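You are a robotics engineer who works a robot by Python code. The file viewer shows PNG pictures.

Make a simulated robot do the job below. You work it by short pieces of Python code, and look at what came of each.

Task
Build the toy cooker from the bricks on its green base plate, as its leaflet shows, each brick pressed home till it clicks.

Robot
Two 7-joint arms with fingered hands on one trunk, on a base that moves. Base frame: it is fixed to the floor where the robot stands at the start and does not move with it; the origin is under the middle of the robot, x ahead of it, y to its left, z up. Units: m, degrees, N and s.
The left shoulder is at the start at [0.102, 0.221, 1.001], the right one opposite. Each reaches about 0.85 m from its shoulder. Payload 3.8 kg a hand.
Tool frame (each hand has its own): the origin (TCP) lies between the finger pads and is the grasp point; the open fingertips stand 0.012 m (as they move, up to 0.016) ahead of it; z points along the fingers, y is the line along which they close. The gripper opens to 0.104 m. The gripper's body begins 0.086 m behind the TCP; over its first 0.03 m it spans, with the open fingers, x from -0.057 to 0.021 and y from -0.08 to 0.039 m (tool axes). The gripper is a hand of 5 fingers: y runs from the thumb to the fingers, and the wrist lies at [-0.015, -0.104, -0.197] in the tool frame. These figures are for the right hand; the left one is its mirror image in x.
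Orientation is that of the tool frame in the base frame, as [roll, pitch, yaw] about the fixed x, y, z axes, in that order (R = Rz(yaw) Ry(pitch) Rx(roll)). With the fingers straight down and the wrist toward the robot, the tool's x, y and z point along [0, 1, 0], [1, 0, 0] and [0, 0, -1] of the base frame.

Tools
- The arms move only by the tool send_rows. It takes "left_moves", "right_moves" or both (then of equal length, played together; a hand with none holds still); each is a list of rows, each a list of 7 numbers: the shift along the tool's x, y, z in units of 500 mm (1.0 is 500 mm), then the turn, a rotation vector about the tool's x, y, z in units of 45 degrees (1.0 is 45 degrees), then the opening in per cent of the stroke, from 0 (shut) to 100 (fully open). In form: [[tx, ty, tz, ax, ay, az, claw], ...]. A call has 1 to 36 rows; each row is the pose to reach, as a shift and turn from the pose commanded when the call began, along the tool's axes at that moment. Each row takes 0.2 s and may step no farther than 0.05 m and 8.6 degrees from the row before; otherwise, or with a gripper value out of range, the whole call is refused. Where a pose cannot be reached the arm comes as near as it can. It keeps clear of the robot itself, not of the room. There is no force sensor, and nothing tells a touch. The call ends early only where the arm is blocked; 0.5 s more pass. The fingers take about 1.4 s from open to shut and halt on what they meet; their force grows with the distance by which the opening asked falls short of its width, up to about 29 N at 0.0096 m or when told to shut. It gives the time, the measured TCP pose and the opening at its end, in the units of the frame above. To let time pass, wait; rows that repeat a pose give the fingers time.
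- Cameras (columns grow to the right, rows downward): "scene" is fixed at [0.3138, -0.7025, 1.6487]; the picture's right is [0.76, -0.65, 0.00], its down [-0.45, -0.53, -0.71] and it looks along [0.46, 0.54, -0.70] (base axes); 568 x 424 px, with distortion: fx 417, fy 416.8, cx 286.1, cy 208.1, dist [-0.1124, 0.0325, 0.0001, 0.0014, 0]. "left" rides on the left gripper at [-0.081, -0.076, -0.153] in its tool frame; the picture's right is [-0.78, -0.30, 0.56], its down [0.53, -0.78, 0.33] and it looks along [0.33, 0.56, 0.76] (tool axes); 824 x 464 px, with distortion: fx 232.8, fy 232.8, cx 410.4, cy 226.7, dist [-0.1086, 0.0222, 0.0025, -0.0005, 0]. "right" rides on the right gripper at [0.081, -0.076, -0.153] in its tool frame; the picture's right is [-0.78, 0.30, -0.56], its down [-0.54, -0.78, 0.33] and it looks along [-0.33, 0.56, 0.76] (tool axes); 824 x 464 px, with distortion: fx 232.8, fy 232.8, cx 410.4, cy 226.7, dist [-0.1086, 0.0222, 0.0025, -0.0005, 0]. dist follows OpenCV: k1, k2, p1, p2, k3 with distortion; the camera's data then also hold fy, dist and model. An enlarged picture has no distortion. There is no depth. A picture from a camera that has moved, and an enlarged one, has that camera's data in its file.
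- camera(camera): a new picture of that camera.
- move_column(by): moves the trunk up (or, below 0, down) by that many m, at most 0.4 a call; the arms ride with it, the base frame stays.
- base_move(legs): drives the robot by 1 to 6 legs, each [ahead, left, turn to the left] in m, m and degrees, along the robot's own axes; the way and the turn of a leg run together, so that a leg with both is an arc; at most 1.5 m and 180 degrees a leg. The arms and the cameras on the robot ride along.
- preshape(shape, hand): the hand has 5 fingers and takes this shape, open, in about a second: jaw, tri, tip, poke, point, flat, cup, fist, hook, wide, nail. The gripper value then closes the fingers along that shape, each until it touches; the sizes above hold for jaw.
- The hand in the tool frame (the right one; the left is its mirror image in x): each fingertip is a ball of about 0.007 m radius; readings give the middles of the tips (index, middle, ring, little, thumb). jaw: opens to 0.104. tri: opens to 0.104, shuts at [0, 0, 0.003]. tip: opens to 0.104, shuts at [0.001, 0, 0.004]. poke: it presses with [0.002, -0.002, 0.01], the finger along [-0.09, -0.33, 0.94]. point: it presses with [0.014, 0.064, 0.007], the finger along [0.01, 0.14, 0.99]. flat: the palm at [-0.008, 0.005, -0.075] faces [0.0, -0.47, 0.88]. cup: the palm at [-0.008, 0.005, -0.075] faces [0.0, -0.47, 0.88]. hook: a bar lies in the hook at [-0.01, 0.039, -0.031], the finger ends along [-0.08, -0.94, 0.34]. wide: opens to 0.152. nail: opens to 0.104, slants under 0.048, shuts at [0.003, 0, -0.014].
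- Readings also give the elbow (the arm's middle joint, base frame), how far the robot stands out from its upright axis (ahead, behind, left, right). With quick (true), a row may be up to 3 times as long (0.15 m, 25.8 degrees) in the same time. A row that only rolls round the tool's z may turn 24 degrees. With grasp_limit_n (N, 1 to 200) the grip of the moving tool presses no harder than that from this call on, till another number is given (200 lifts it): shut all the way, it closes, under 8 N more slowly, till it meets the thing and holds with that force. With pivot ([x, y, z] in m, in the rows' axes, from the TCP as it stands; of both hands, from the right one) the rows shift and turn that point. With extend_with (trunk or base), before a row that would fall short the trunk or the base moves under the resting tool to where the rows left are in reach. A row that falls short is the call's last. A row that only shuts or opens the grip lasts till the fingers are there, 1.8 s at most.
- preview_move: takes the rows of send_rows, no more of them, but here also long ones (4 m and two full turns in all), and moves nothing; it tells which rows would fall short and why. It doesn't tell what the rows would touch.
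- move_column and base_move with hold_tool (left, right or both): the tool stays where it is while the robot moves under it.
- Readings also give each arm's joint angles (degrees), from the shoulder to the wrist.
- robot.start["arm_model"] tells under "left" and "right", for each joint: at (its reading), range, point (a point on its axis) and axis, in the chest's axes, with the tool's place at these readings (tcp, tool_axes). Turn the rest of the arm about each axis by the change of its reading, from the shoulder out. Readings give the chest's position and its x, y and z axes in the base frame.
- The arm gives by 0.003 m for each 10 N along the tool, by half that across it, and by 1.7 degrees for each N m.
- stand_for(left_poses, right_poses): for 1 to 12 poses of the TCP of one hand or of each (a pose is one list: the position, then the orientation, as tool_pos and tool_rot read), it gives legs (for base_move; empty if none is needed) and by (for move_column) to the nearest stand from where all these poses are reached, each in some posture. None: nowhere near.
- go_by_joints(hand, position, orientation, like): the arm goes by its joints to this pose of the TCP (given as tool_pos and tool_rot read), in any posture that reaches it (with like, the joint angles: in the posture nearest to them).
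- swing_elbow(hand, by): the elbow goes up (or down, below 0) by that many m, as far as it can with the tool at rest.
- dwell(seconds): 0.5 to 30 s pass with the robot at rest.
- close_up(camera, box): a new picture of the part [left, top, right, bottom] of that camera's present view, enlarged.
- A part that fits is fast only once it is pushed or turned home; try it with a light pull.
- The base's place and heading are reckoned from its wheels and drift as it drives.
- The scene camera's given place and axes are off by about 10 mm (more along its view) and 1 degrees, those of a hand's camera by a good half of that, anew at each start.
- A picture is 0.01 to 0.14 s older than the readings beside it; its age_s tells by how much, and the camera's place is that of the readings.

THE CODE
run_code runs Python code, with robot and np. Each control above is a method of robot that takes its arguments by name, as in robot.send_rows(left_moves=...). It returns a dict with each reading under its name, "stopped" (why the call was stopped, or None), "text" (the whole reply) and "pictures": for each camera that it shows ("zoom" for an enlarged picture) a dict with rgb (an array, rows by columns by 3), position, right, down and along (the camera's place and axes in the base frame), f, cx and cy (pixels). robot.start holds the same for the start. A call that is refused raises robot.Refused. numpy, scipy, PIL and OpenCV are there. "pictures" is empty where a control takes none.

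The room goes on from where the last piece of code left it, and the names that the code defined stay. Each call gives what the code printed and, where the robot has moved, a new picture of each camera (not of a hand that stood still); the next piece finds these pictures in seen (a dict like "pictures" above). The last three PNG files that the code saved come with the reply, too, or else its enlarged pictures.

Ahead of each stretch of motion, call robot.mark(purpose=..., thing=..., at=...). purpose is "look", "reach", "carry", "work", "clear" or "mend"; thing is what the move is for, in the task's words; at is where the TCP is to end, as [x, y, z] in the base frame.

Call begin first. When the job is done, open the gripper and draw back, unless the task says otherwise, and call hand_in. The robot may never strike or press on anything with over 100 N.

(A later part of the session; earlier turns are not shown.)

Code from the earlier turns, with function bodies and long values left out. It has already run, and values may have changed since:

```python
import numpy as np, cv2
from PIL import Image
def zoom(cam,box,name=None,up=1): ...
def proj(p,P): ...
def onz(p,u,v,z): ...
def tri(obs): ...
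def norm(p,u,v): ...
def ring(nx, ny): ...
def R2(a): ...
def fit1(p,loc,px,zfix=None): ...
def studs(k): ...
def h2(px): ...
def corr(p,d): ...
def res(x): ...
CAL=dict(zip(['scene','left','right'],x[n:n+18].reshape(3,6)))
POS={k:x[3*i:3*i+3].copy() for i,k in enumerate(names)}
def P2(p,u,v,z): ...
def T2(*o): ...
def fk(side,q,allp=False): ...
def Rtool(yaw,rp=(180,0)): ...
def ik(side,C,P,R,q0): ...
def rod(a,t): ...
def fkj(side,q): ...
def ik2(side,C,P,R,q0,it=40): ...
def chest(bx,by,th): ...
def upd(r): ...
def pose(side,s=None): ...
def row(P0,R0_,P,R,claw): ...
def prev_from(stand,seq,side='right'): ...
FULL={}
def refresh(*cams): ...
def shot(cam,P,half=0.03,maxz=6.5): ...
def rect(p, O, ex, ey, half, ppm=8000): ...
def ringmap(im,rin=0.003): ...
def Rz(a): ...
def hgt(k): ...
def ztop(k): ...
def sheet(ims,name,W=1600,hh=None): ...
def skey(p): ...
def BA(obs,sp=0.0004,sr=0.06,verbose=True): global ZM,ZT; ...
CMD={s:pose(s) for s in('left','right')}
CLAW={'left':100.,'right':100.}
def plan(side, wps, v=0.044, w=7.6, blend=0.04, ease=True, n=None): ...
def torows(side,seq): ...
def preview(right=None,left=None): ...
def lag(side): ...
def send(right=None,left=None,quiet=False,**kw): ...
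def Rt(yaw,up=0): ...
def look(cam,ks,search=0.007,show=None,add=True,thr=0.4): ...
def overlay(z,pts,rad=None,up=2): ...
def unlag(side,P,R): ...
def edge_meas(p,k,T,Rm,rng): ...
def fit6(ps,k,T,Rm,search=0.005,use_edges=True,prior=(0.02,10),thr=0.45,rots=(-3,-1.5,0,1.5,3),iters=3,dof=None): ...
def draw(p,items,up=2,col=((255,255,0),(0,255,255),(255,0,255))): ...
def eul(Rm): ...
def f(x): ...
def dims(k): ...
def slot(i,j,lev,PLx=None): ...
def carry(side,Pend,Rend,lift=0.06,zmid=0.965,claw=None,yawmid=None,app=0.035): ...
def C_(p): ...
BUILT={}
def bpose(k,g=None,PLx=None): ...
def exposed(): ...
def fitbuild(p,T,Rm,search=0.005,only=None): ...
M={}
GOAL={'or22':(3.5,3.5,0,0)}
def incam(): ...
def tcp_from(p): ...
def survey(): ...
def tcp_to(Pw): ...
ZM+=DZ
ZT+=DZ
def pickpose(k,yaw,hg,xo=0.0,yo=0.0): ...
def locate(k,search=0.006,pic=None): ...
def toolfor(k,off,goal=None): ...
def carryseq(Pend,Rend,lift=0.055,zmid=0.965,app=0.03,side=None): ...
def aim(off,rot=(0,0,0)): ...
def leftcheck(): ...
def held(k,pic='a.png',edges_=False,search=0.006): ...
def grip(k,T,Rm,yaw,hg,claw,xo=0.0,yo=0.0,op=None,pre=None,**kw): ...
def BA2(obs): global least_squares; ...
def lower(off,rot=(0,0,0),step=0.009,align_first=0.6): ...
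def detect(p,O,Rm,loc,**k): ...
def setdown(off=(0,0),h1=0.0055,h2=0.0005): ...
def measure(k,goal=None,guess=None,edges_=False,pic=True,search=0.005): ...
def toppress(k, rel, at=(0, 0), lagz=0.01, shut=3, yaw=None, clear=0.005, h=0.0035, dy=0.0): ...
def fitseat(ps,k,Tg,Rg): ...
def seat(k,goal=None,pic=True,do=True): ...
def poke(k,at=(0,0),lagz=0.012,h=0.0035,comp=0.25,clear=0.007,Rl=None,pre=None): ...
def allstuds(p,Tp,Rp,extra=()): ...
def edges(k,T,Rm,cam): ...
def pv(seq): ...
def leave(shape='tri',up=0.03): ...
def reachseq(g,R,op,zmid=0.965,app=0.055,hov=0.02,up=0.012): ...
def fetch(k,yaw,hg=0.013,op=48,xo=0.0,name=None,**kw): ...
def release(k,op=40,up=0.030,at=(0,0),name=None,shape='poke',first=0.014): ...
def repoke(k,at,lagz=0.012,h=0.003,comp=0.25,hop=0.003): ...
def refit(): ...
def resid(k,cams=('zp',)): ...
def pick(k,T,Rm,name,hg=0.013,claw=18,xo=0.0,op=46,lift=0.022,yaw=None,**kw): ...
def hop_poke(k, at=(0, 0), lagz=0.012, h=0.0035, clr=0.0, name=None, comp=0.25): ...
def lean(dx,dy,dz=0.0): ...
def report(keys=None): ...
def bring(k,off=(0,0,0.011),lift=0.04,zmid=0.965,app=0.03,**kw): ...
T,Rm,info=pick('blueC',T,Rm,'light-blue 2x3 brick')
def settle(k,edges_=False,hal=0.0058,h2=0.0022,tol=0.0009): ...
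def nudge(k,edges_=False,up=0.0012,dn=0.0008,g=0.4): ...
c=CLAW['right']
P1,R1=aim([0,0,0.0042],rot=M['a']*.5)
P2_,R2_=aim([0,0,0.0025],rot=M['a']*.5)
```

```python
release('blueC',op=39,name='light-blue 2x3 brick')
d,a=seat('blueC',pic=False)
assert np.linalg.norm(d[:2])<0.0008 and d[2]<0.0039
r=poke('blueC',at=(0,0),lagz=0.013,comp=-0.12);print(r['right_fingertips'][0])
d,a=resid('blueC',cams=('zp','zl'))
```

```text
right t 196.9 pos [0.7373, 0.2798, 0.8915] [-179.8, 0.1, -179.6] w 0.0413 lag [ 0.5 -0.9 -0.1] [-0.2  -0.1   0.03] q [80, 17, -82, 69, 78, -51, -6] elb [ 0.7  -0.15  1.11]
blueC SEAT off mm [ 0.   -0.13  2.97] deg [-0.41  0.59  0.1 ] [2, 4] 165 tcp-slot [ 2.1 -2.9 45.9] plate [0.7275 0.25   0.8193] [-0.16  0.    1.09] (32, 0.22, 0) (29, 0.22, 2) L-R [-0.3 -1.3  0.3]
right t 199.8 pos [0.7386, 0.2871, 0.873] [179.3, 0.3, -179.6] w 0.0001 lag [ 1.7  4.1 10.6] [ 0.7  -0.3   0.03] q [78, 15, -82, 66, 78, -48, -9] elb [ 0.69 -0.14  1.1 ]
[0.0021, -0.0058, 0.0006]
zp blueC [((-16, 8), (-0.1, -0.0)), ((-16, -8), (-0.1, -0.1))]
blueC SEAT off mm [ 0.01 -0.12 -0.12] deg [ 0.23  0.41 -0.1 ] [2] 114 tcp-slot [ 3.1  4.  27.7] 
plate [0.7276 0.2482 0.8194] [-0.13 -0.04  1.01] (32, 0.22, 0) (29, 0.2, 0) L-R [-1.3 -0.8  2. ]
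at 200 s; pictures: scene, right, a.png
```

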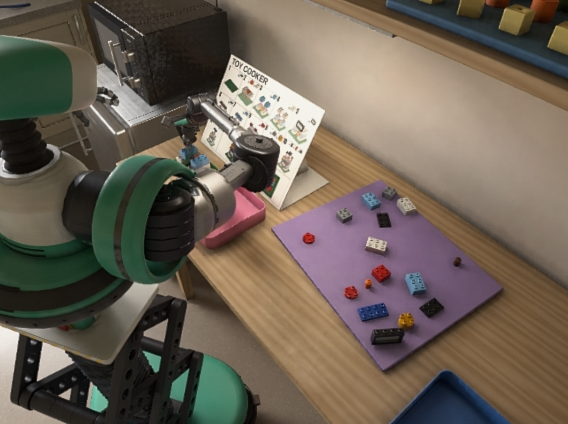

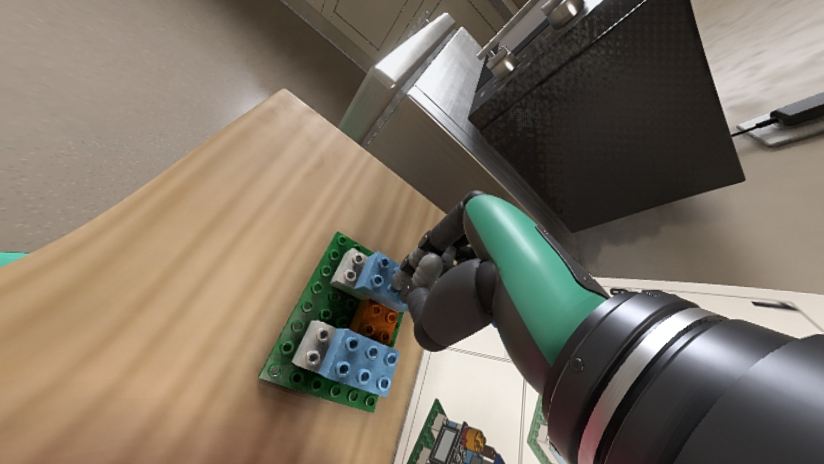

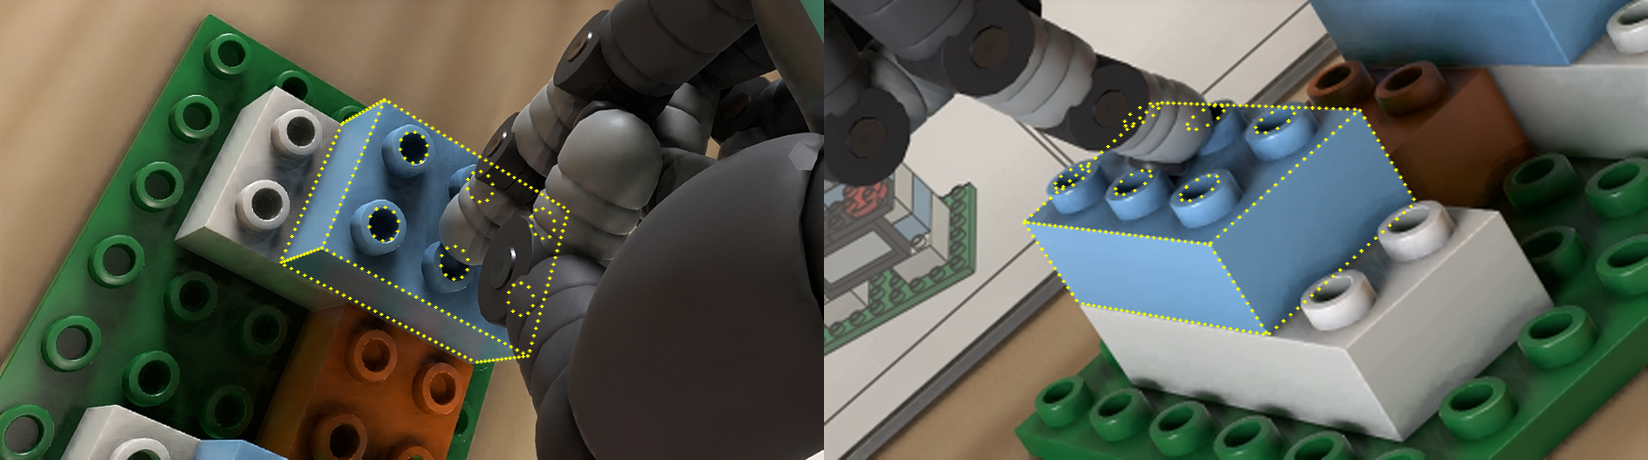

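```python
BUILT['blueC']=GOAL['blueC']
leave()
report(['blueC','blueB'])
d,a=seat('blueC',do=False,pic=False)
assert abs(d[2])<0.0003 and max(abs(a[:2]))<0.8
T,Rm=fetch('w23M',119,name='white 2x3 brick')
```

```text
plate [0.7284 0.254  0.8185] [-0.11  0.14  0.61] (35, 0.21, 1) (31, 0.17, 0) L-R [-0.8 -1.5  1. ]
zp blueB [[-0.0, 0.0], [0.0, -0.0], [0.0, -0.1], [-0.0, 0.0]]
zp blueC [[-0.0, -0.0], [-0.1, -0.0], [-0.1, -0.1], [-0.1, -0.1], [-0.1, -0.1], [-0.1, -0.1]]
zl blueB [[0.1, 0.0], [-0.1, 0.0], [-0.1, -0.0], [0.0, -0.0]]
zl blueC [[0.1, -0.1], [-0.1, -0.2], [-0.1, -0.2]]
blueC SEAT off mm [-0.1  -0.15  0.08] deg [0.25 0.35 0.16] [6, 6] 143 tcp-slot [ 0.4 -4.9 59. ] 
right t 213.9 pos [0.9094, -0.3409, 0.8632] [-180.0, -0.1, 119.1] w 0.0497 lag [ 2.4 -2.2 -1.7] [0.09 0.05 0.1 ] q [74, 106, -94, 102, 90, -27, 1] elb [ 0.55 -0.52  1.2 ]
plate by left cam [0.7275 0.2524 0.8194] [-0.07 -0.    0.71] (35, 0.17, 0)
w23M at [ 0.9061 -0.3389  0.831 ] [ 4.000e-02 -1.000e-02 -6.065e+01] vs [  0.907   -0.3387 299.3297] [6] 0.03 tcp-cmd [ 1.3 -0.7 -2.5]
at 214 s; pictures: scene, right, a.png
```

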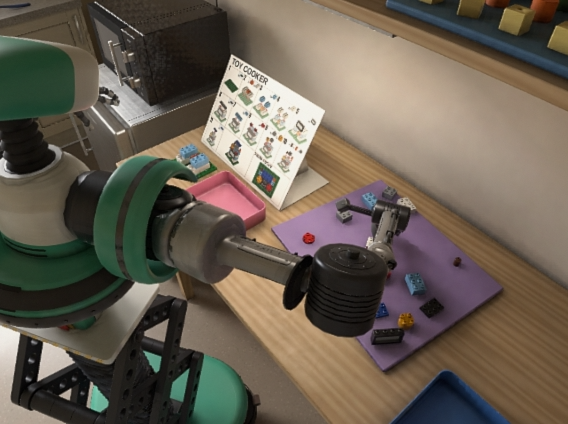

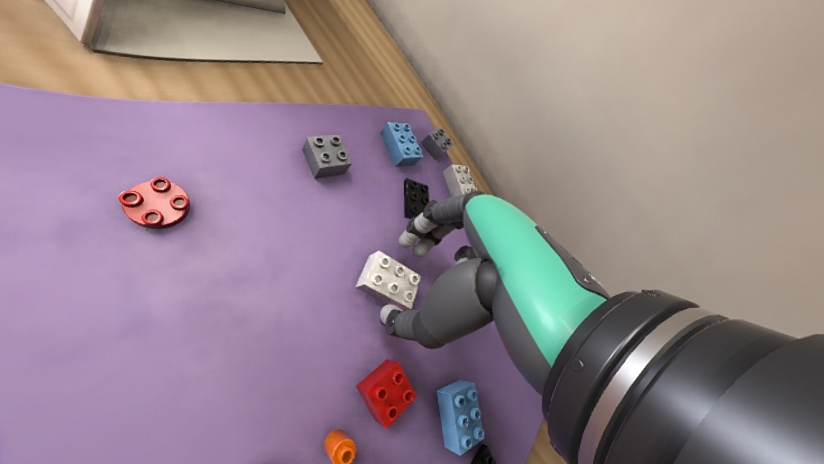

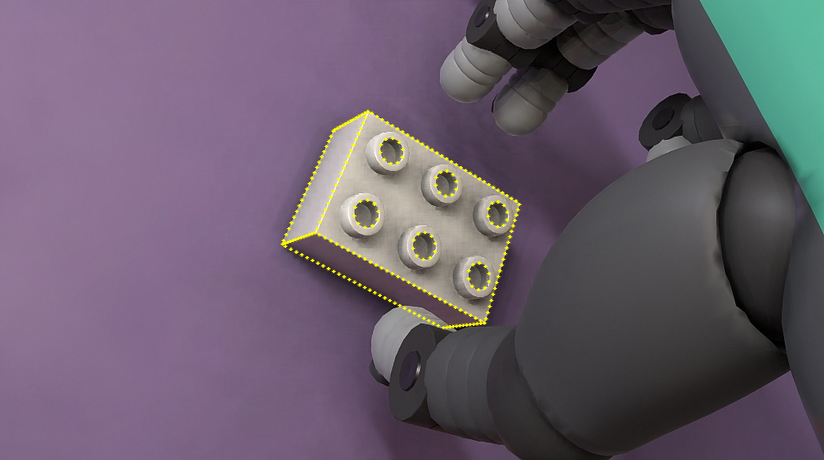

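```python
def leave(shape='tri',up=0.03,back=0.003):
    Pu,Ru=M['unload'];c=CLAW['right'];Pu=Pu-Ru[:,1]*[1,1,0]*back
    robot.mark(purpose='clear',thing='toy cooker',at=(Pu+[0,0,up]).tolist())
    send(right=[(Pu,Ru,c),(Pu+[0,0,0.012],Ru,c),(Pu+[0,0,up],Ru,c)],quiet=True)
    if shape: upd(robot.preshape(shape=shape,hand='right'));CLAW['right']=100.
GOAL['w23M']=(5.5,3,2,0)
T,Rm,info=pick('w23M',T,Rm,'white 2x3 brick')
assert info['ns'][0]>=4 and T[2]>ZM+0.015
d,a=bring('w23M',off=(-0.001,0.001,0.012))
```

```text
right t 216.0 pos [0.9049, -0.3394, 0.8437] [-180.0, -0.1, 119.1] w 0.024 lag [ 0.1 -1.2 -2.8] [ 0.15  0.11 -0.09] q [72, 105, -96, 102, 89, -24, 2] elb [ 0.56 -0.52  1.2 ]
[[0.0077, 0.0195, 0.0033], [-0.0096, 0.0188, 0.0028], [-0.0258, -0.0074, -0.0599], [-0.0361, -0.0072, -0.0656], [0.0016, -0.0189, 0.0024]]
w23M gripped [ 0.906  -0.339   0.8323] [ -0.18  -1.16 -61.65] inhand [-1.   0.7 11.6] [5] 0.04
right t 216.9 pos [0.9052, -0.3405, 0.8677] [-180.0, 0.0, 119.1] w 0.0256 lag [ 0.4 -2.3 -0.8] [ 0.06  0.07 -0.09] q [73, 107, -93, 104, 90, -28, 1] elb [ 0.55 -0.52  1.21]
w23M held [ 0.9056 -0.3401  0.8554] [ -0.19  -0.86 -60.63] inhand [-1.4  0.2 12.1] [5] 0.02
[0.7345 0.2229 0.8885] [ 179.93   -0.87 -179.62]
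right t 221.1 pos [0.7335, 0.2216, 0.8879] [-179.9, -1.1, -179.7] w 0.0244 lag [-1.  -1.3 -0.6] [-0.18  0.23 -0.07] q [79, 29, -83, 84, 78, -50, -3] elb [ 0.72 -0.21  1.11]
w23M off mm [-1.14 -0.56 10.61] deg [-0.05  0.62 -0.42] | inhand [-1.1 -0.1 12. ] [5, 3] 0.41 0 | plate [0.7289 0.2528 0.8213] [-0.12  0.05  0.71] (23, 0.18, 0) (25, 0.19, 1) L-R [-1.4 -0.4 -1.6]
at 221 s; pictures: scene, right, b.png, a.png
```

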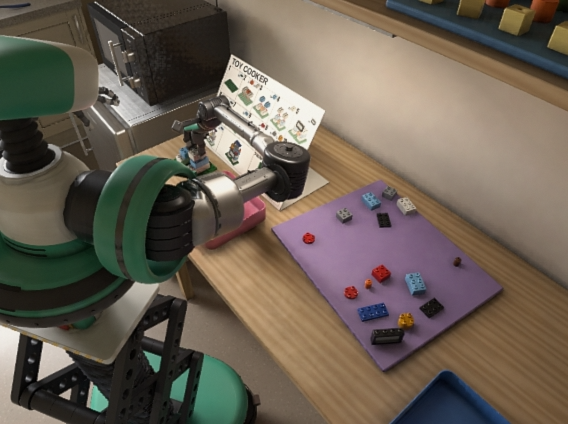

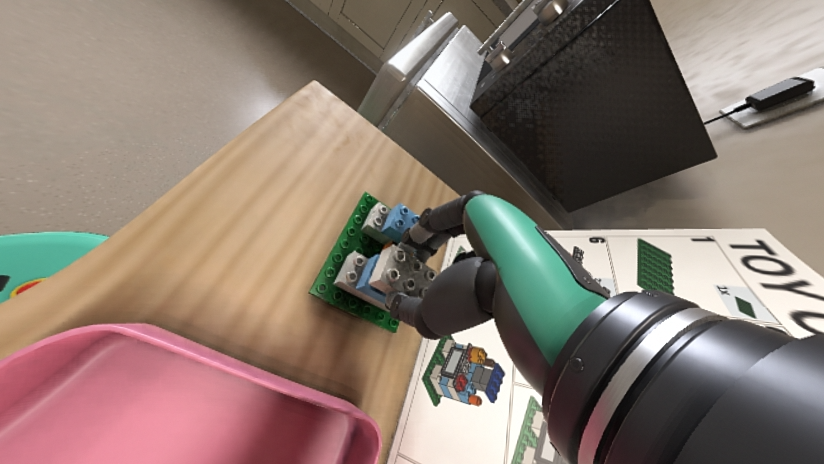

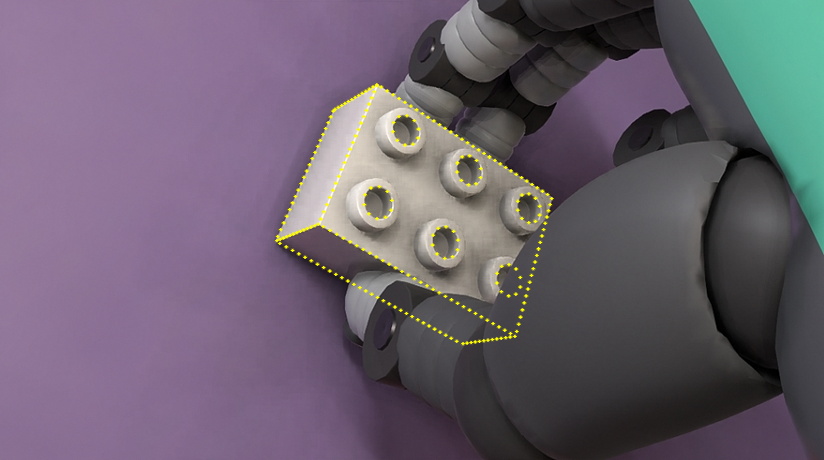

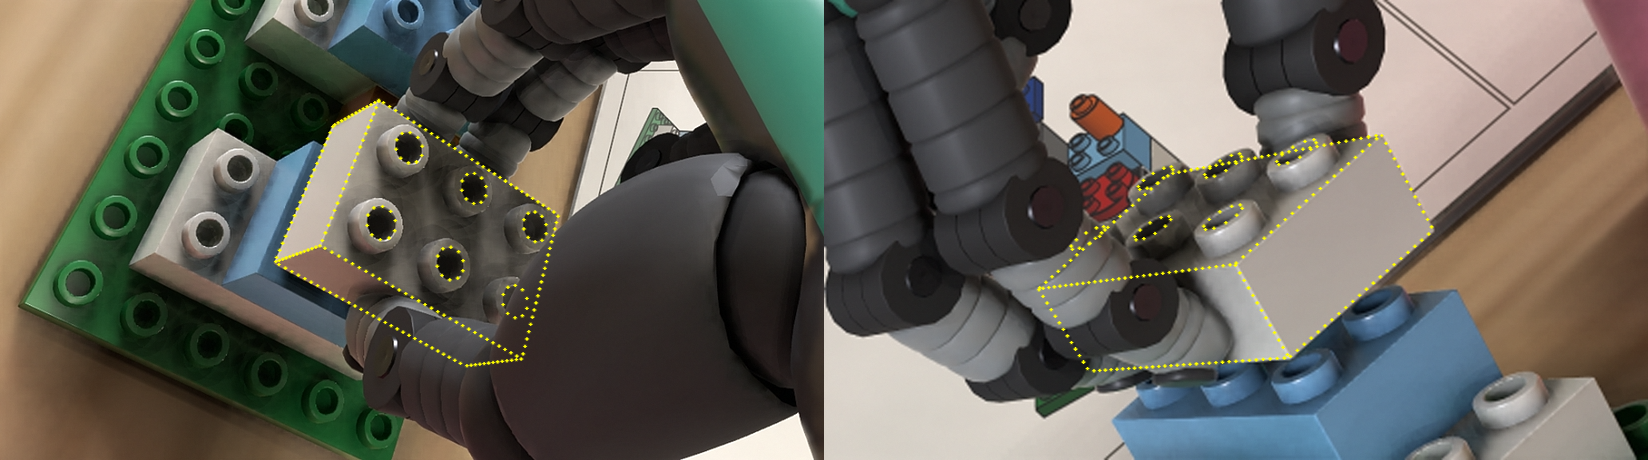

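```python
d,a=settle('w23M')
```

```text
w23M off mm [0.49 0.16 5.3 ] deg [-0.08 -0.2   0.04] | inhand [-1.1 -0.1 12. ] [5, 3] 0.38 0 | plate [0.7276 0.2538 0.8196] [-0.1   0.04  0.71] (22, 0.16, 0) (25, 0.17, 0) L-R [-0.2 -1.3  0. ]
right t 222.4 pos [0.7354, 0.2233, 0.8797] [179.9, -0.3, -179.2] w 0.0244 lag [ 0.4  0.  -0.9] [-0.04 -0.18  0.12] q [78, 29, -83, 83, 77, -50, -4] elb [ 0.71 -0.21  1.11]
w23M off mm [-0.02 -0.05  3.38] deg [-0.04  0.   -0.24] | inhand [-1.  -0.2 11.8] [5, 3] 0.31 0 | plate [0.7291 0.2536 0.8193] [-0.2   0.02  0.94] (22, 0.17, 0) (24, 0.18, 0) L-R [-1.4 -0.8  0.4]
at 222 s; pictures: scene, right, a.png
```

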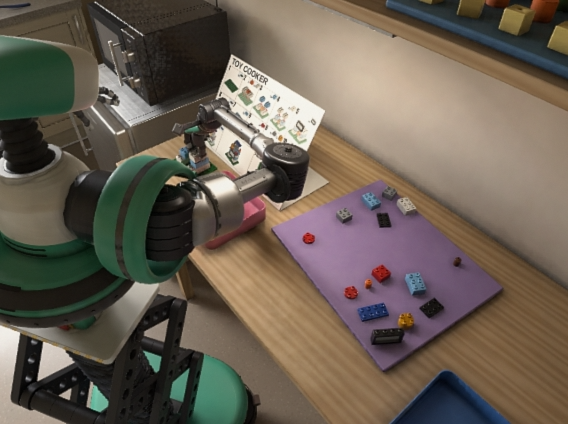

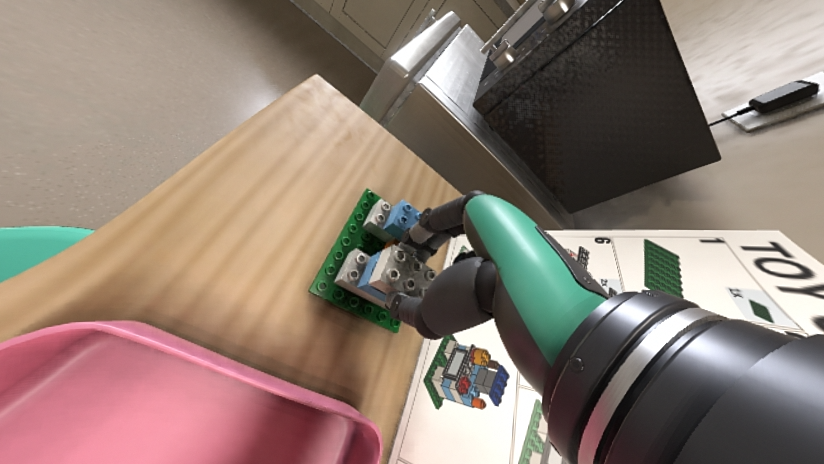

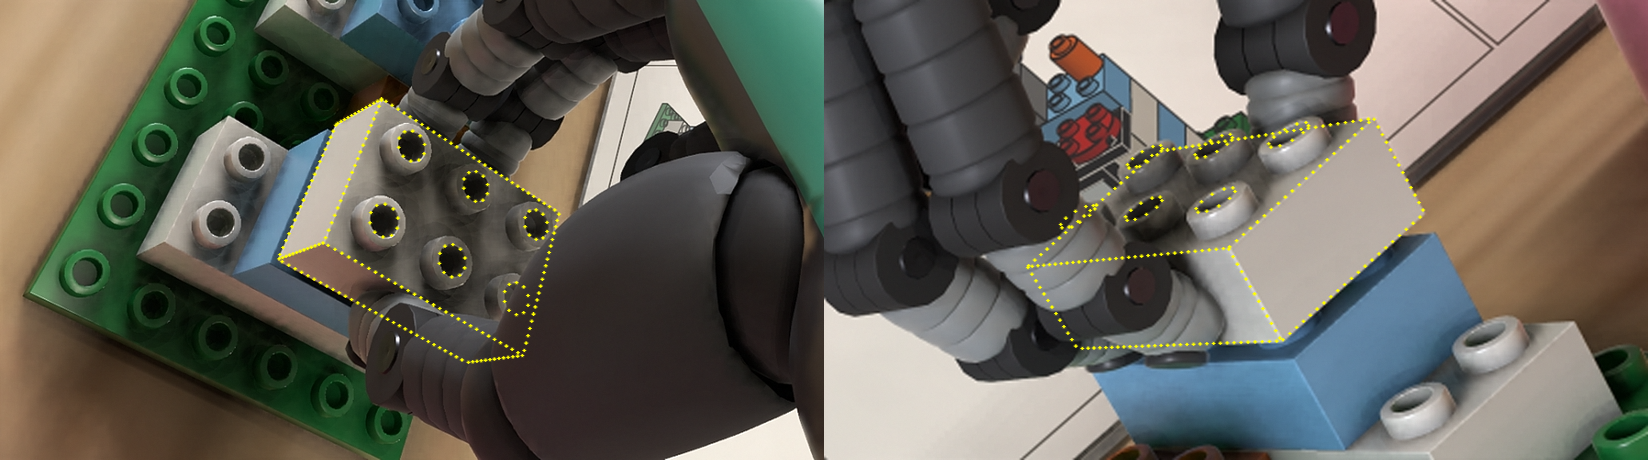

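```python
def finish(k,name,op=40,at=(0,0),lagz=0.013,comp=-0.08,**kw):
    release(k,op=op,at=at,name=name,**kw)
    d,a=seat(k,pic=False)
    if not(np.linalg.norm(d[:2])<0.0008 and d[2]<0.0039): seat(k,do=False);raise RuntimeError('not perched')
    r=poke(k,at=at,lagz=lagz,comp=comp);print(r['right_fingertips'][0])
    return resid(k,cams=('zp','zl'))
d,a=finish('w23M','white 2x3 brick')
```

```text
right t 224.5 pos [0.7385, 0.2215, 0.9095] [179.9, -0.3, -179.2] w 0.0411 lag [ 0.3  0.3 -1.3] [0.1  0.3  0.12] q [81, 30, -82, 85, 79, -52, -3] elb [ 0.72 -0.21  1.12]
w23M SEAT off mm [-0.03 -0.18  3.23] deg [-0.19  0.34 -0.15] [2, 4] 189 tcp-slot [ 1.4 -2.1 44. ] plate [0.7284 0.2544 0.8192] [-0.09 -0.01  0.94] (28, 0.2, 0) (25, 0.17, 0) L-R [-0.5 -2.   0.3]
right t 227.4 pos [0.7411, 0.2264, 0.892] [179.5, 0.2, -179.1] w 0.0 lag [2.1 4.2 8.6] [ 0.5  -0.19  0.22] q [79, 28, -83, 83, 78, -50, -4] elb [ 0.71 -0.21  1.11]
[0.0034, -0.0049, 0.0017]
zp w23M [((-16, 8), (-0.1, -0.0)), ((-16, -8), (-0.1, 0.0))]
w23M SEAT off mm [-0.11 -0.15 -0.26] deg [ 0.08  0.37 -0.19] [2, 1] 221 tcp-slot [ 3.2  2.5 28.1] 
plate [0.7288 0.254  0.8186] [-0.16 -0.05  1.01] (28, 0.2, 0) (25, 0.18, 0) L-R [-0.3  0.8  0.8]
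at 227 s; pictures: scene, right, a.png
```

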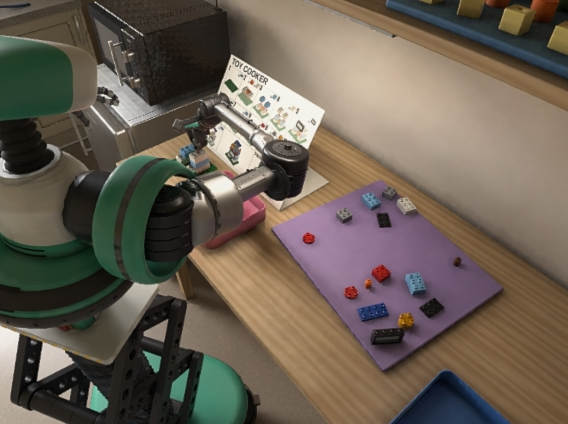

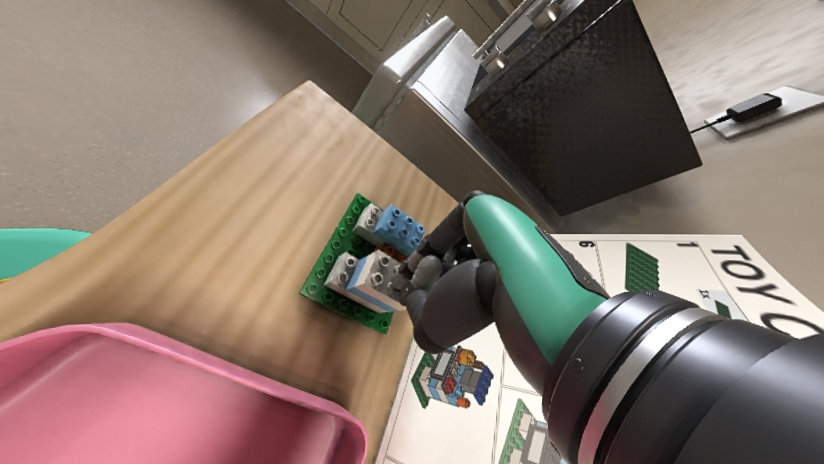

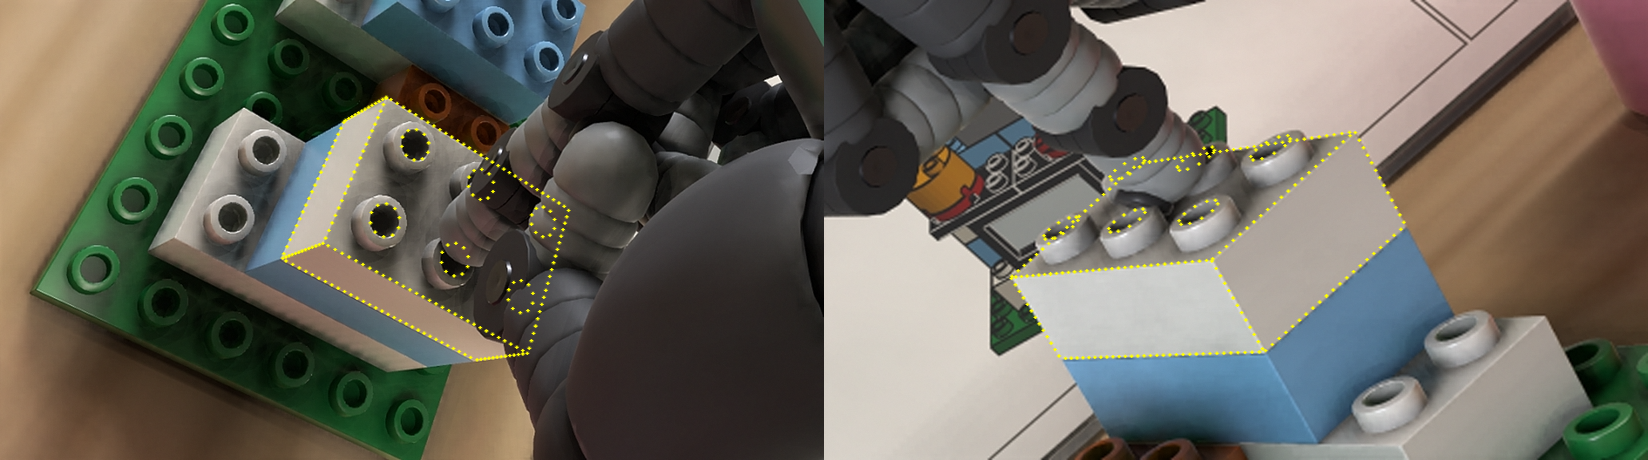

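```python
BUILT['w23M']=GOAL['w23M']
leave()
report(['w23M','blueC'])
d,a=seat('w23M',do=False,pic=False)
refresh('scene');p=corr(FULL['scene'],CAL['scene'])
z=zoom('scene',[330,140,568,330]);Image.fromarray(z['rgb']).save('a.png')
for X in ([1.15,-0.3,ZT],[1.15,-0.6,ZT],[1.2,-0.3,ZT],[1.2,-0.6,ZT]): print(X,proj(C_(dict(z,cam='scene',ep=1)),np.array([X])))
```

```text
plate [0.7292 0.2548 0.8185] [-0.14 -0.08  1.03] (34, 0.19, 0) (30, 0.26, 0) L-R [ 0.2 -1.2  1.5]
zp blueC [[-0.1, -0.0], [-0.1, -0.0], [-0.1, -0.1], [-0.1, -0.1], [-0.1, -0.1], [-0.1, -0.0]]
zp w23M [[-0.0, 0.0], [-0.0, 0.0], [0.0, -0.0], [-0.0, -0.1], [-0.0, -0.0], [0.0, 0.0]]
zl blueC [[-0.0, 0.1], [0.0, 0.0], [0.1, -0.0], [0.0, -0.1]]
zl w23M [[-0.1, 0.1], [-0.1, 0.2], [-0.2, 0.3]]
w23M SEAT off mm [ 0.08 -0.02 -0.22] deg [-0.09 -0.05 -0.19] [6, 6] 229 tcp-slot [ 2.  -4.6 61.9] 
[1.15, -0.3, np.float64(0.8196394043479174)] [[210.31459318 135.69909034]]
[1.15, -0.6, np.float64(0.8196394043479174)] [[418.53480136 273.05295647]]
[1.2, -0.3, np.float64(0.8196394043479174)] [[232.69954339 119.63855808]]
[1.2, -0.6, np.float64(0.8196394043479174)] [[439.8761082  251.56822212]]
at 238 s; pictures: scene, right, a.png
```

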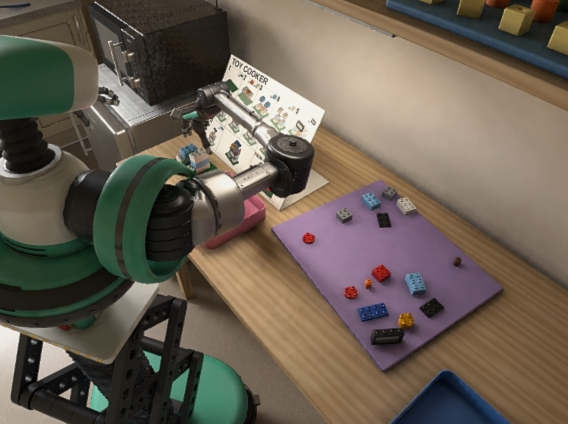

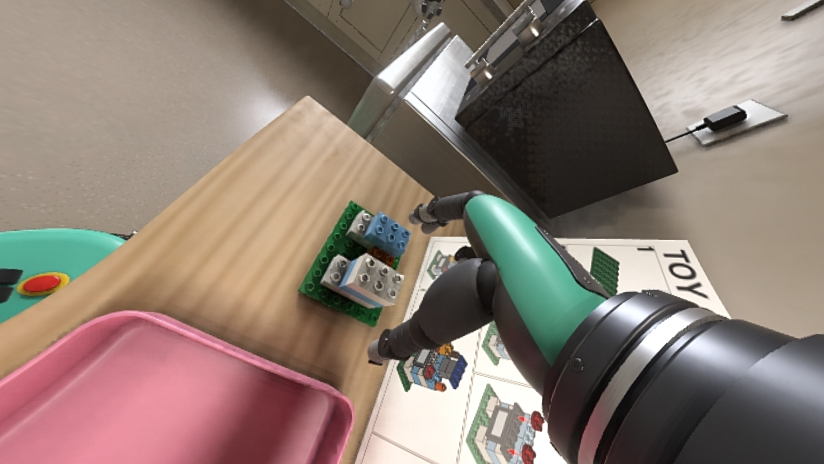

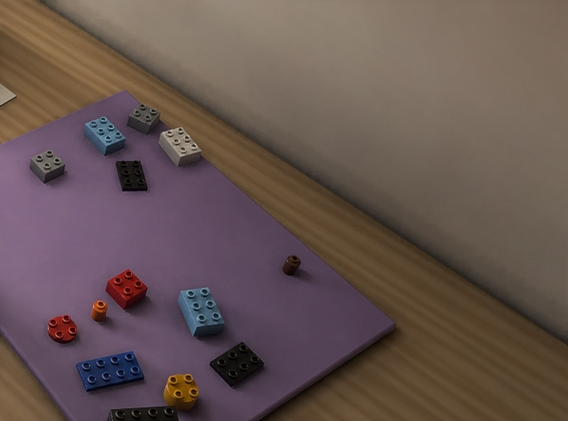

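```python
T,Rm=fetch('w23F',70,name='white 2x3 brick')
```

```text
right t 245.1 pos [1.0808, -0.2976, 0.8622] [-179.6, 0.1, 69.9] w 0.0491 lag [ 1.  -0.1 -2.7] [ 0.04  0.41 -0.1 ] q [76, 68, -84, 64, 56, -54, 63] elb [ 0.68 -0.4   1.14]
plate by left cam [0.7298 0.2534 0.8197] [-0.16 -0.04  1.08] (35, 0.2, 0)
w23F at [ 1.0789 -0.2989  0.8311] [-1.1000e-01 -6.0000e-02 -1.0972e+02] vs [  1.0798  -0.2975 250.4016] [6] 0.07 tcp-cmd [ 0.1 -1.2 -3. ]
at 245 s; pictures: scene, right, a.png
```

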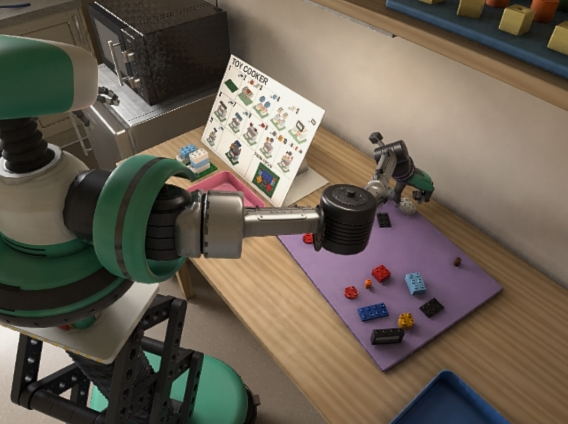

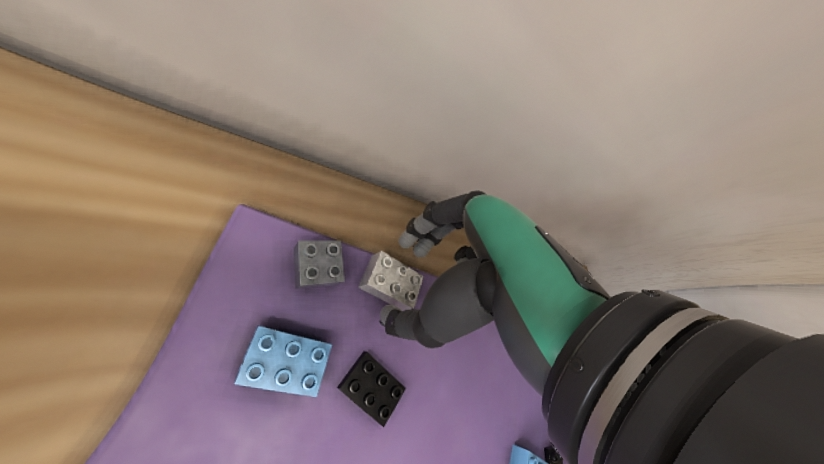

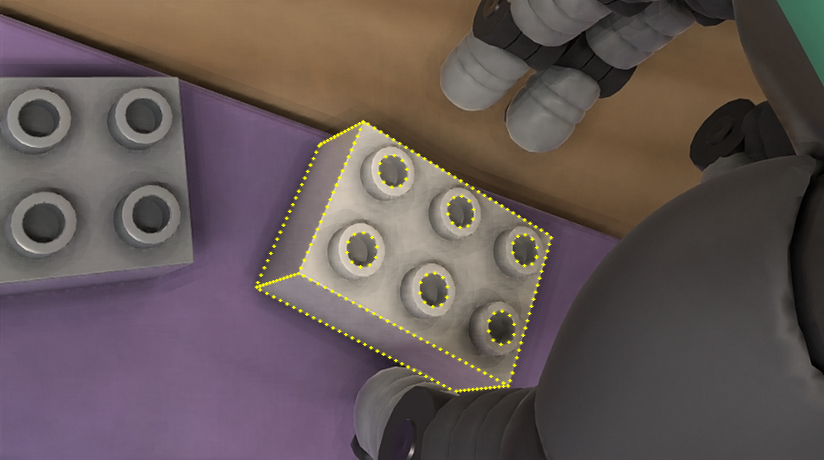

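```python
GOAL['w23F']=(1.5,3,2,0)
T,Rm,info=pick('w23F',T,Rm,'white 2x3 brick',hg=0.0128)
assert info['ns'][0]>=4 and T[2]>ZM+0.015
d,a=bring('w23F',off=(0,0.001,0.012),app=0.035)
```

```text
right t 247.1 pos [1.0796, -0.298, 0.8454] [179.9, 0.0, 70.3] w 0.0229 lag [ 0.8 -0.2 -1.6] [0.02 0.22 0.07] q [74, 68, -84, 63, 54, -52, 65] elb [ 0.69 -0.4   1.14]
[[0.008, 0.019, 0.0044], [-0.009, 0.0181, 0.0029], [-0.0253, -0.0068, -0.06], [-0.0359, -0.0077, -0.066], [0.0001, -0.0214, 0.0025]]
w23F gripped [ 1.0778 -0.2975  0.8315] [-5.5000e-01  1.0000e-01 -1.0999e+02] inhand [-0.7 -1.1 11.7] [5] 0.06
right t 248.0 pos [1.079, -0.2989, 0.8676] [179.9, 0.0, 70.3] w 0.0242 lag [ 0.2 -1.1 -1.4] [0.02 0.22 0.07] q [76, 69, -83, 65, 55, -55, 64] elb [ 0.68 -0.4   1.14]
w23F held [ 1.0782 -0.2969  0.8548] [  -0.14    0.85 -108.  ] inhand [-0.6 -1.4 12.1] [5] 0.12
[0.7358 0.2893 0.8885] [179.67   0.96 179.3 ]
right t 252.7 pos [0.7355, 0.2884, 0.8867] [180.0, 0.8, 179.4] w 0.0233 lag [-0.3 -0.9 -1.8] [-0.33  0.16  0.09] q [80, 16, -84, 68, 77, -49, -4] elb [ 0.69 -0.14  1.11]
w23F off mm [0.06 0.11 9.62] deg [-0.73 -0.81 -1.64] | inhand [-0.7 -0.8 12.2] [5, 3] 0.45 0 | plate [0.7288 0.2538 0.8197] [-0.07  0.01  1.06] (30, 0.27, 0) (24, 0.18, 0) L-R [ 0.7 -0.   0.1]
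at 253 s; pictures: scene, right, b.png, a.png
```

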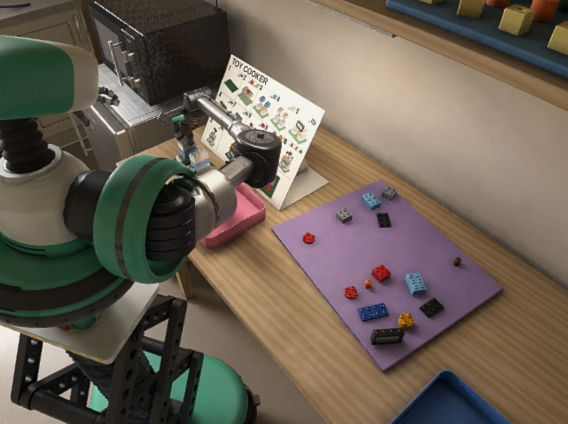

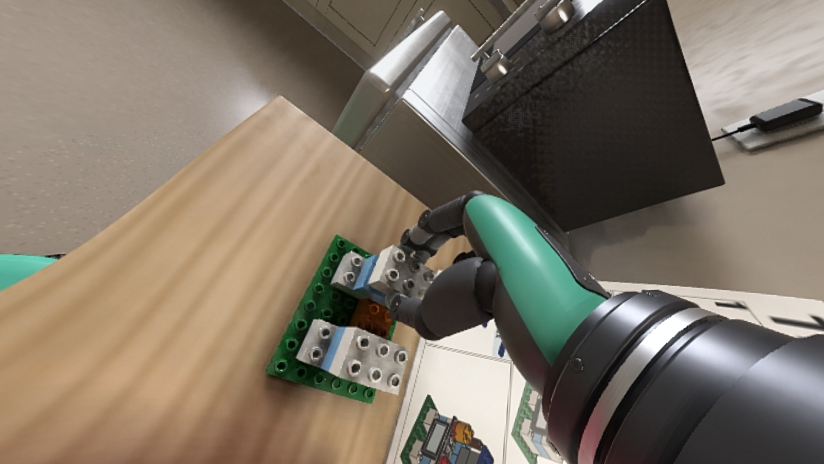

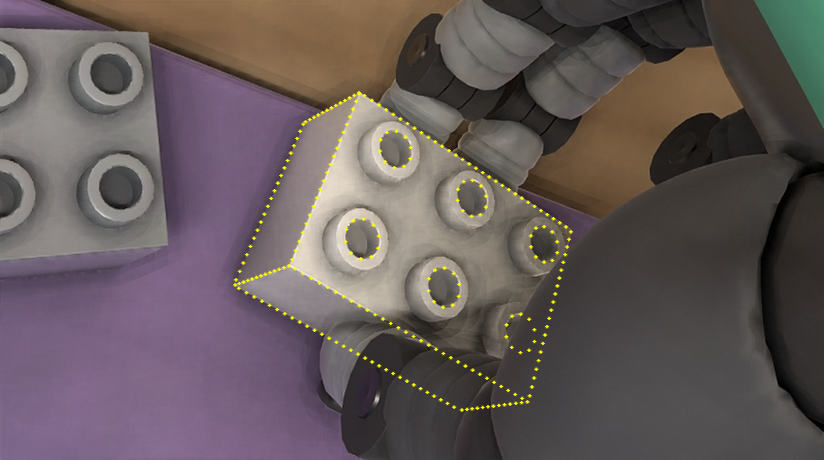

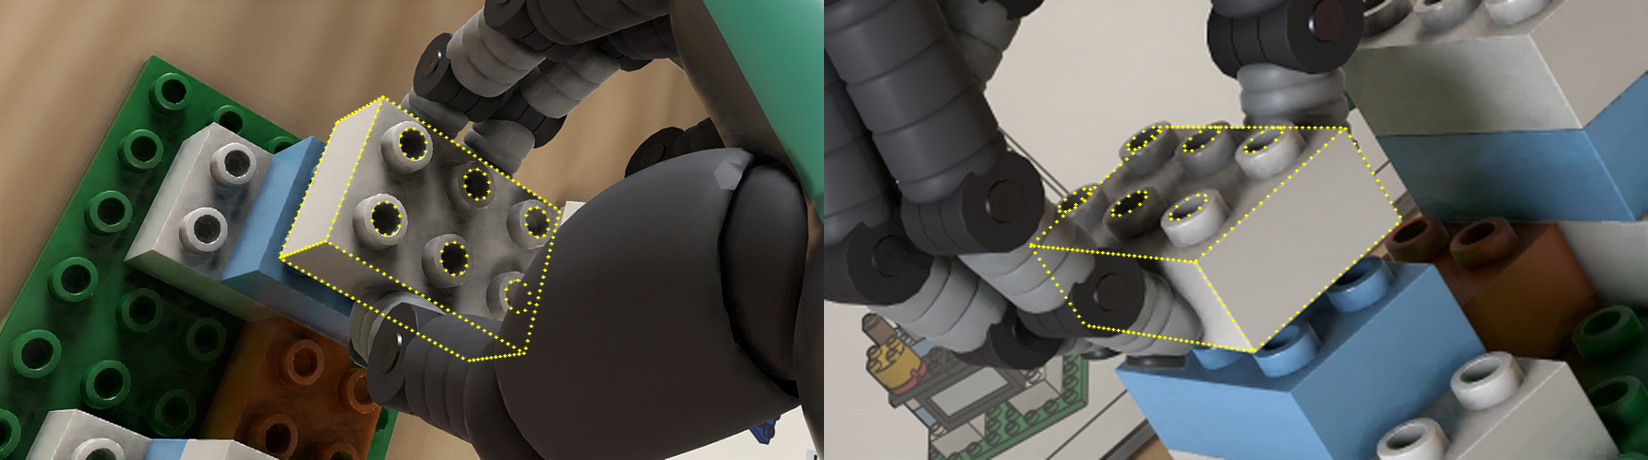

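```python
def perched(): return np.linalg.norm(M['d'][:2])<0.0006 and M['d'][2]<0.00365
def slip(k,edges_=False):
    c=CLAW['right'];h=M['d'][2]
    P1,R1=aim([0,0,h+0.0002],rot=M['a']*.5);P2_,R2_=aim([0,0,min(h-0.0012,0.0026)],rot=M['a']*.5)
    send(right=[(P1,R1,c),(P2_,R2_,c)]);return measure(k,edges_=edges_)
d,a=settle('w23F')
if not perched(): d,a=slip('w23F')
if perched(): d,a=finish('w23F','white 2x3 brick',op=39)
```

```text
w23F off mm [ 1.26 -0.25  5.78] deg [-0.27 -0.35 -0.91] | inhand [-0.8 -1.  12.3] [5, 3] 0.55 0 | plate [0.7302 0.2539 0.8195] [-0.09  0.02  0.98] (30, 0.25, 0) (26, 0.17, 0) L-R [-0.5 -0.4  0.3]
w23F off mm [-0.33  0.05  6.76] deg [-0.3  -0.18 -0.36] | inhand [-0.7 -1.1 12.2] [5, 3] 0.43 0 | plate [0.7291 0.2544 0.8195] [-0.06 -0.06  1.03] (27, 0.27, 0) (27, 0.26, 0) L-R [ 0.5 -0.9  0.3]
right t 254.6 pos [0.7362, 0.2885, 0.8805] [179.1, 0.2, -179.2] w 0.0237 lag [ 1.2 -0.6  0.3] [-0.18 -0.06 -0.21] q [79, 15, -83, 67, 79, -49, -8] elb [ 0.69 -0.14  1.1 ]
w23F off mm [ 0.17 -0.31  3.31] deg [-0.41 -0.2  -0.4 ] | inhand [-0.8 -1.1 12.1] [5, 3] 0.37 0 | plate [0.7286 0.2533 0.8198] [-0.18 -0.02  1.28] (29, 0.23, 0) (25, 0.26, 0) L-R [ 1.1  0.9 -0.1]
right t 256.7 pos [0.7383, 0.2858, 0.9089] [179.7, 0.1, -179.1] w 0.0397 lag [ 0.4 -0.7 -1.3] [ 0.3  -0.09 -0.11] q [82, 16, -81, 68, 80, -52, -8] elb [ 0.7  -0.14  1.12]
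w23F SEAT off mm [ 0.   -0.3   3.14] deg [-0.23  0.3  -0.08] [2, 3] 202 tcp-slot [ 3.  -1.8 44.2] plate [0.7288 0.253  0.822 ] [-0.12  0.02  1.3 ] (28, 0.27, 0) (26, 0.24, 0) L-R [ 0.8  1.3 -2.2]
right t 259.6 pos [0.7379, 0.2893, 0.8936] [179.3, 0.0, -179.1] w 0.0 lag [ 0.8  2.  10.9] [ 0.7   0.01 -0.11] q [80, 15, -81, 66, 79, -50, -9] elb [ 0.69 -0.14  1.11]
[0.003, -0.0047, 0.0015]
zp w23F [((-16, 8), (-0.1, -0.1)), ((-16, -8), (-0.2, -0.1))]
w23F SEAT off mm [-0.07 -0.35 -0.17] deg [-0.04  0.43 -0.06] [2] 204 tcp-slot [ 1.3  1.8 28.5] 
plate [0.7282 0.2554 0.82  ] [0.04 0.1  1.13] (31, 0.25, 1) (27, 0.29, 1) L-R [ 1.1 -1.3 -0.5]
at 260 s; pictures: scene, right, a.png
```

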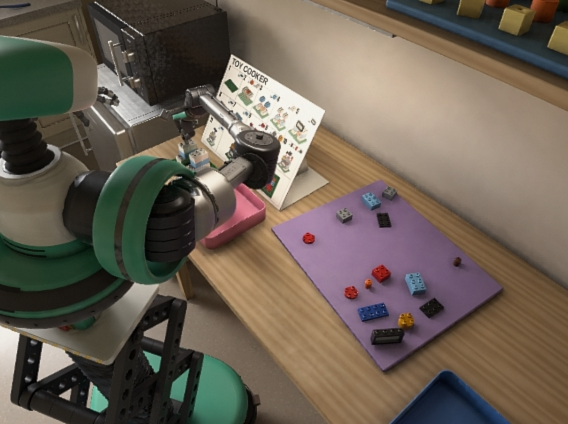

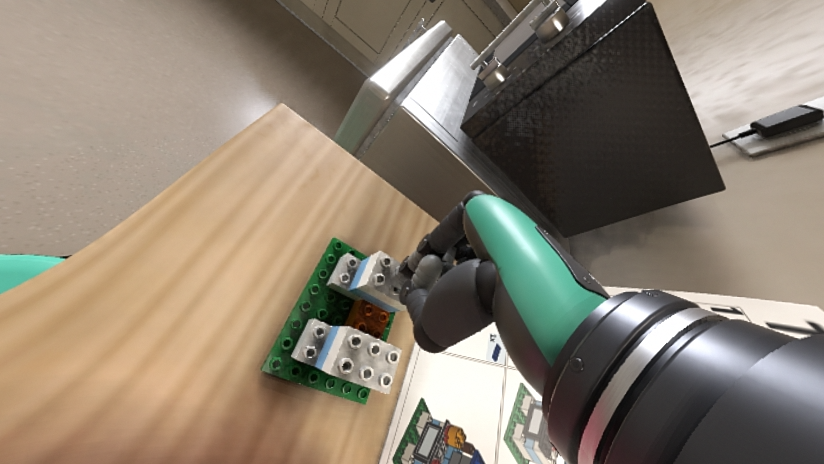

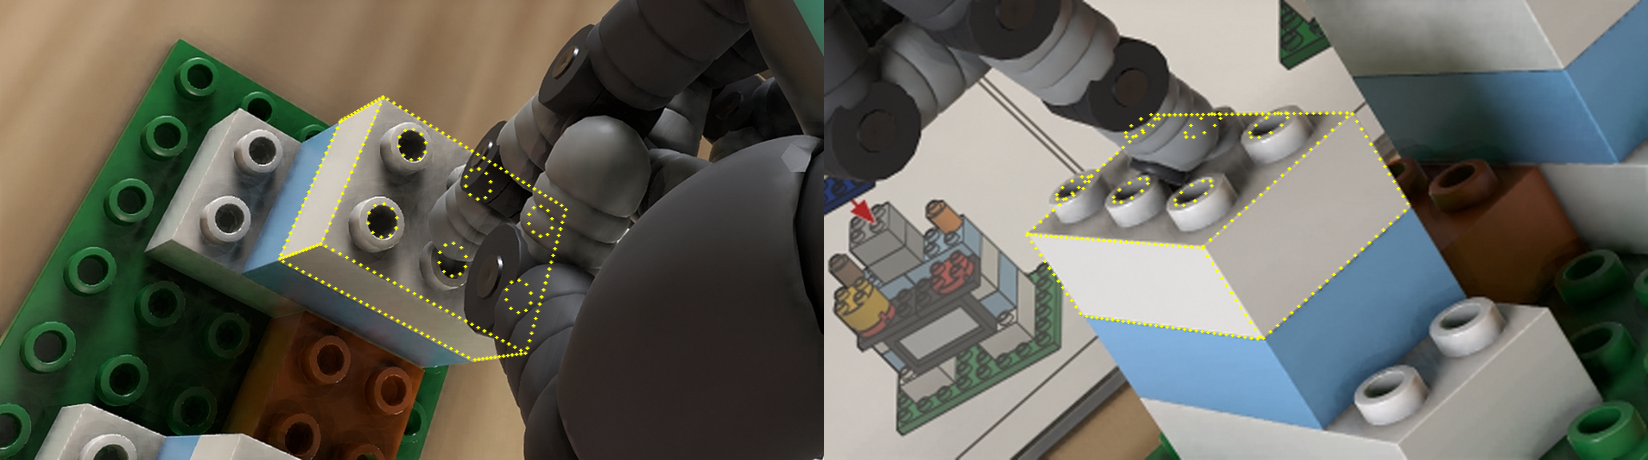

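```python
BUILT['w23F']=GOAL['w23F']
leave(shape=None)
report(['w23M','w23F'])
d,a=seat('w23F',do=False,pic=False)
refresh('scene')
z=shot('scene',np.r_[POS['window'][:2],ZM+0.02],0.045);Image.fromarray(z['rgb']).save('a.png')
Image.fromarray(FULL['left']['rgb']).save('b.png')
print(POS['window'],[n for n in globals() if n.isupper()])
```

```text
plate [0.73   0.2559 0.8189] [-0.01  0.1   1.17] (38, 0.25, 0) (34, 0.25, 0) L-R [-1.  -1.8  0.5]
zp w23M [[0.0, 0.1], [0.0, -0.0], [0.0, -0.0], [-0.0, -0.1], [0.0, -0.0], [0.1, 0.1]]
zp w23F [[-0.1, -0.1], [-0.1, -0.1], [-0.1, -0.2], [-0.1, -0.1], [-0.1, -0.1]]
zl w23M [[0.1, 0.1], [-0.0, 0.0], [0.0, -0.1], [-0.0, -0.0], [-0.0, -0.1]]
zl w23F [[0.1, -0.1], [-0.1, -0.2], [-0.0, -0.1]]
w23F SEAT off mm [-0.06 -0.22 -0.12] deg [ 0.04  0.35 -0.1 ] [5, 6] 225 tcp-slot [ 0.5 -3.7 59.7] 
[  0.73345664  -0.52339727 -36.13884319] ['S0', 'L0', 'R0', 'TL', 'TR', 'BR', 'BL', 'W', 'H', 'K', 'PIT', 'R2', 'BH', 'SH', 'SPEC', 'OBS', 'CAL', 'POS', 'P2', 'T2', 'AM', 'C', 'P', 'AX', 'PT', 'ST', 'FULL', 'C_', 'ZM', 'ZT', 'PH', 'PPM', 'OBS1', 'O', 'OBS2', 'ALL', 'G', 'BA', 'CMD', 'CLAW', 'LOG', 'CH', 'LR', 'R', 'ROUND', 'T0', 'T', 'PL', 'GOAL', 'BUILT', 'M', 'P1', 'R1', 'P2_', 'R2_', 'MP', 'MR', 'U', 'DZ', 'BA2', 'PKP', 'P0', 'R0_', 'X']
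at 261 s; pictures: scene, right, a.png, b.png
```

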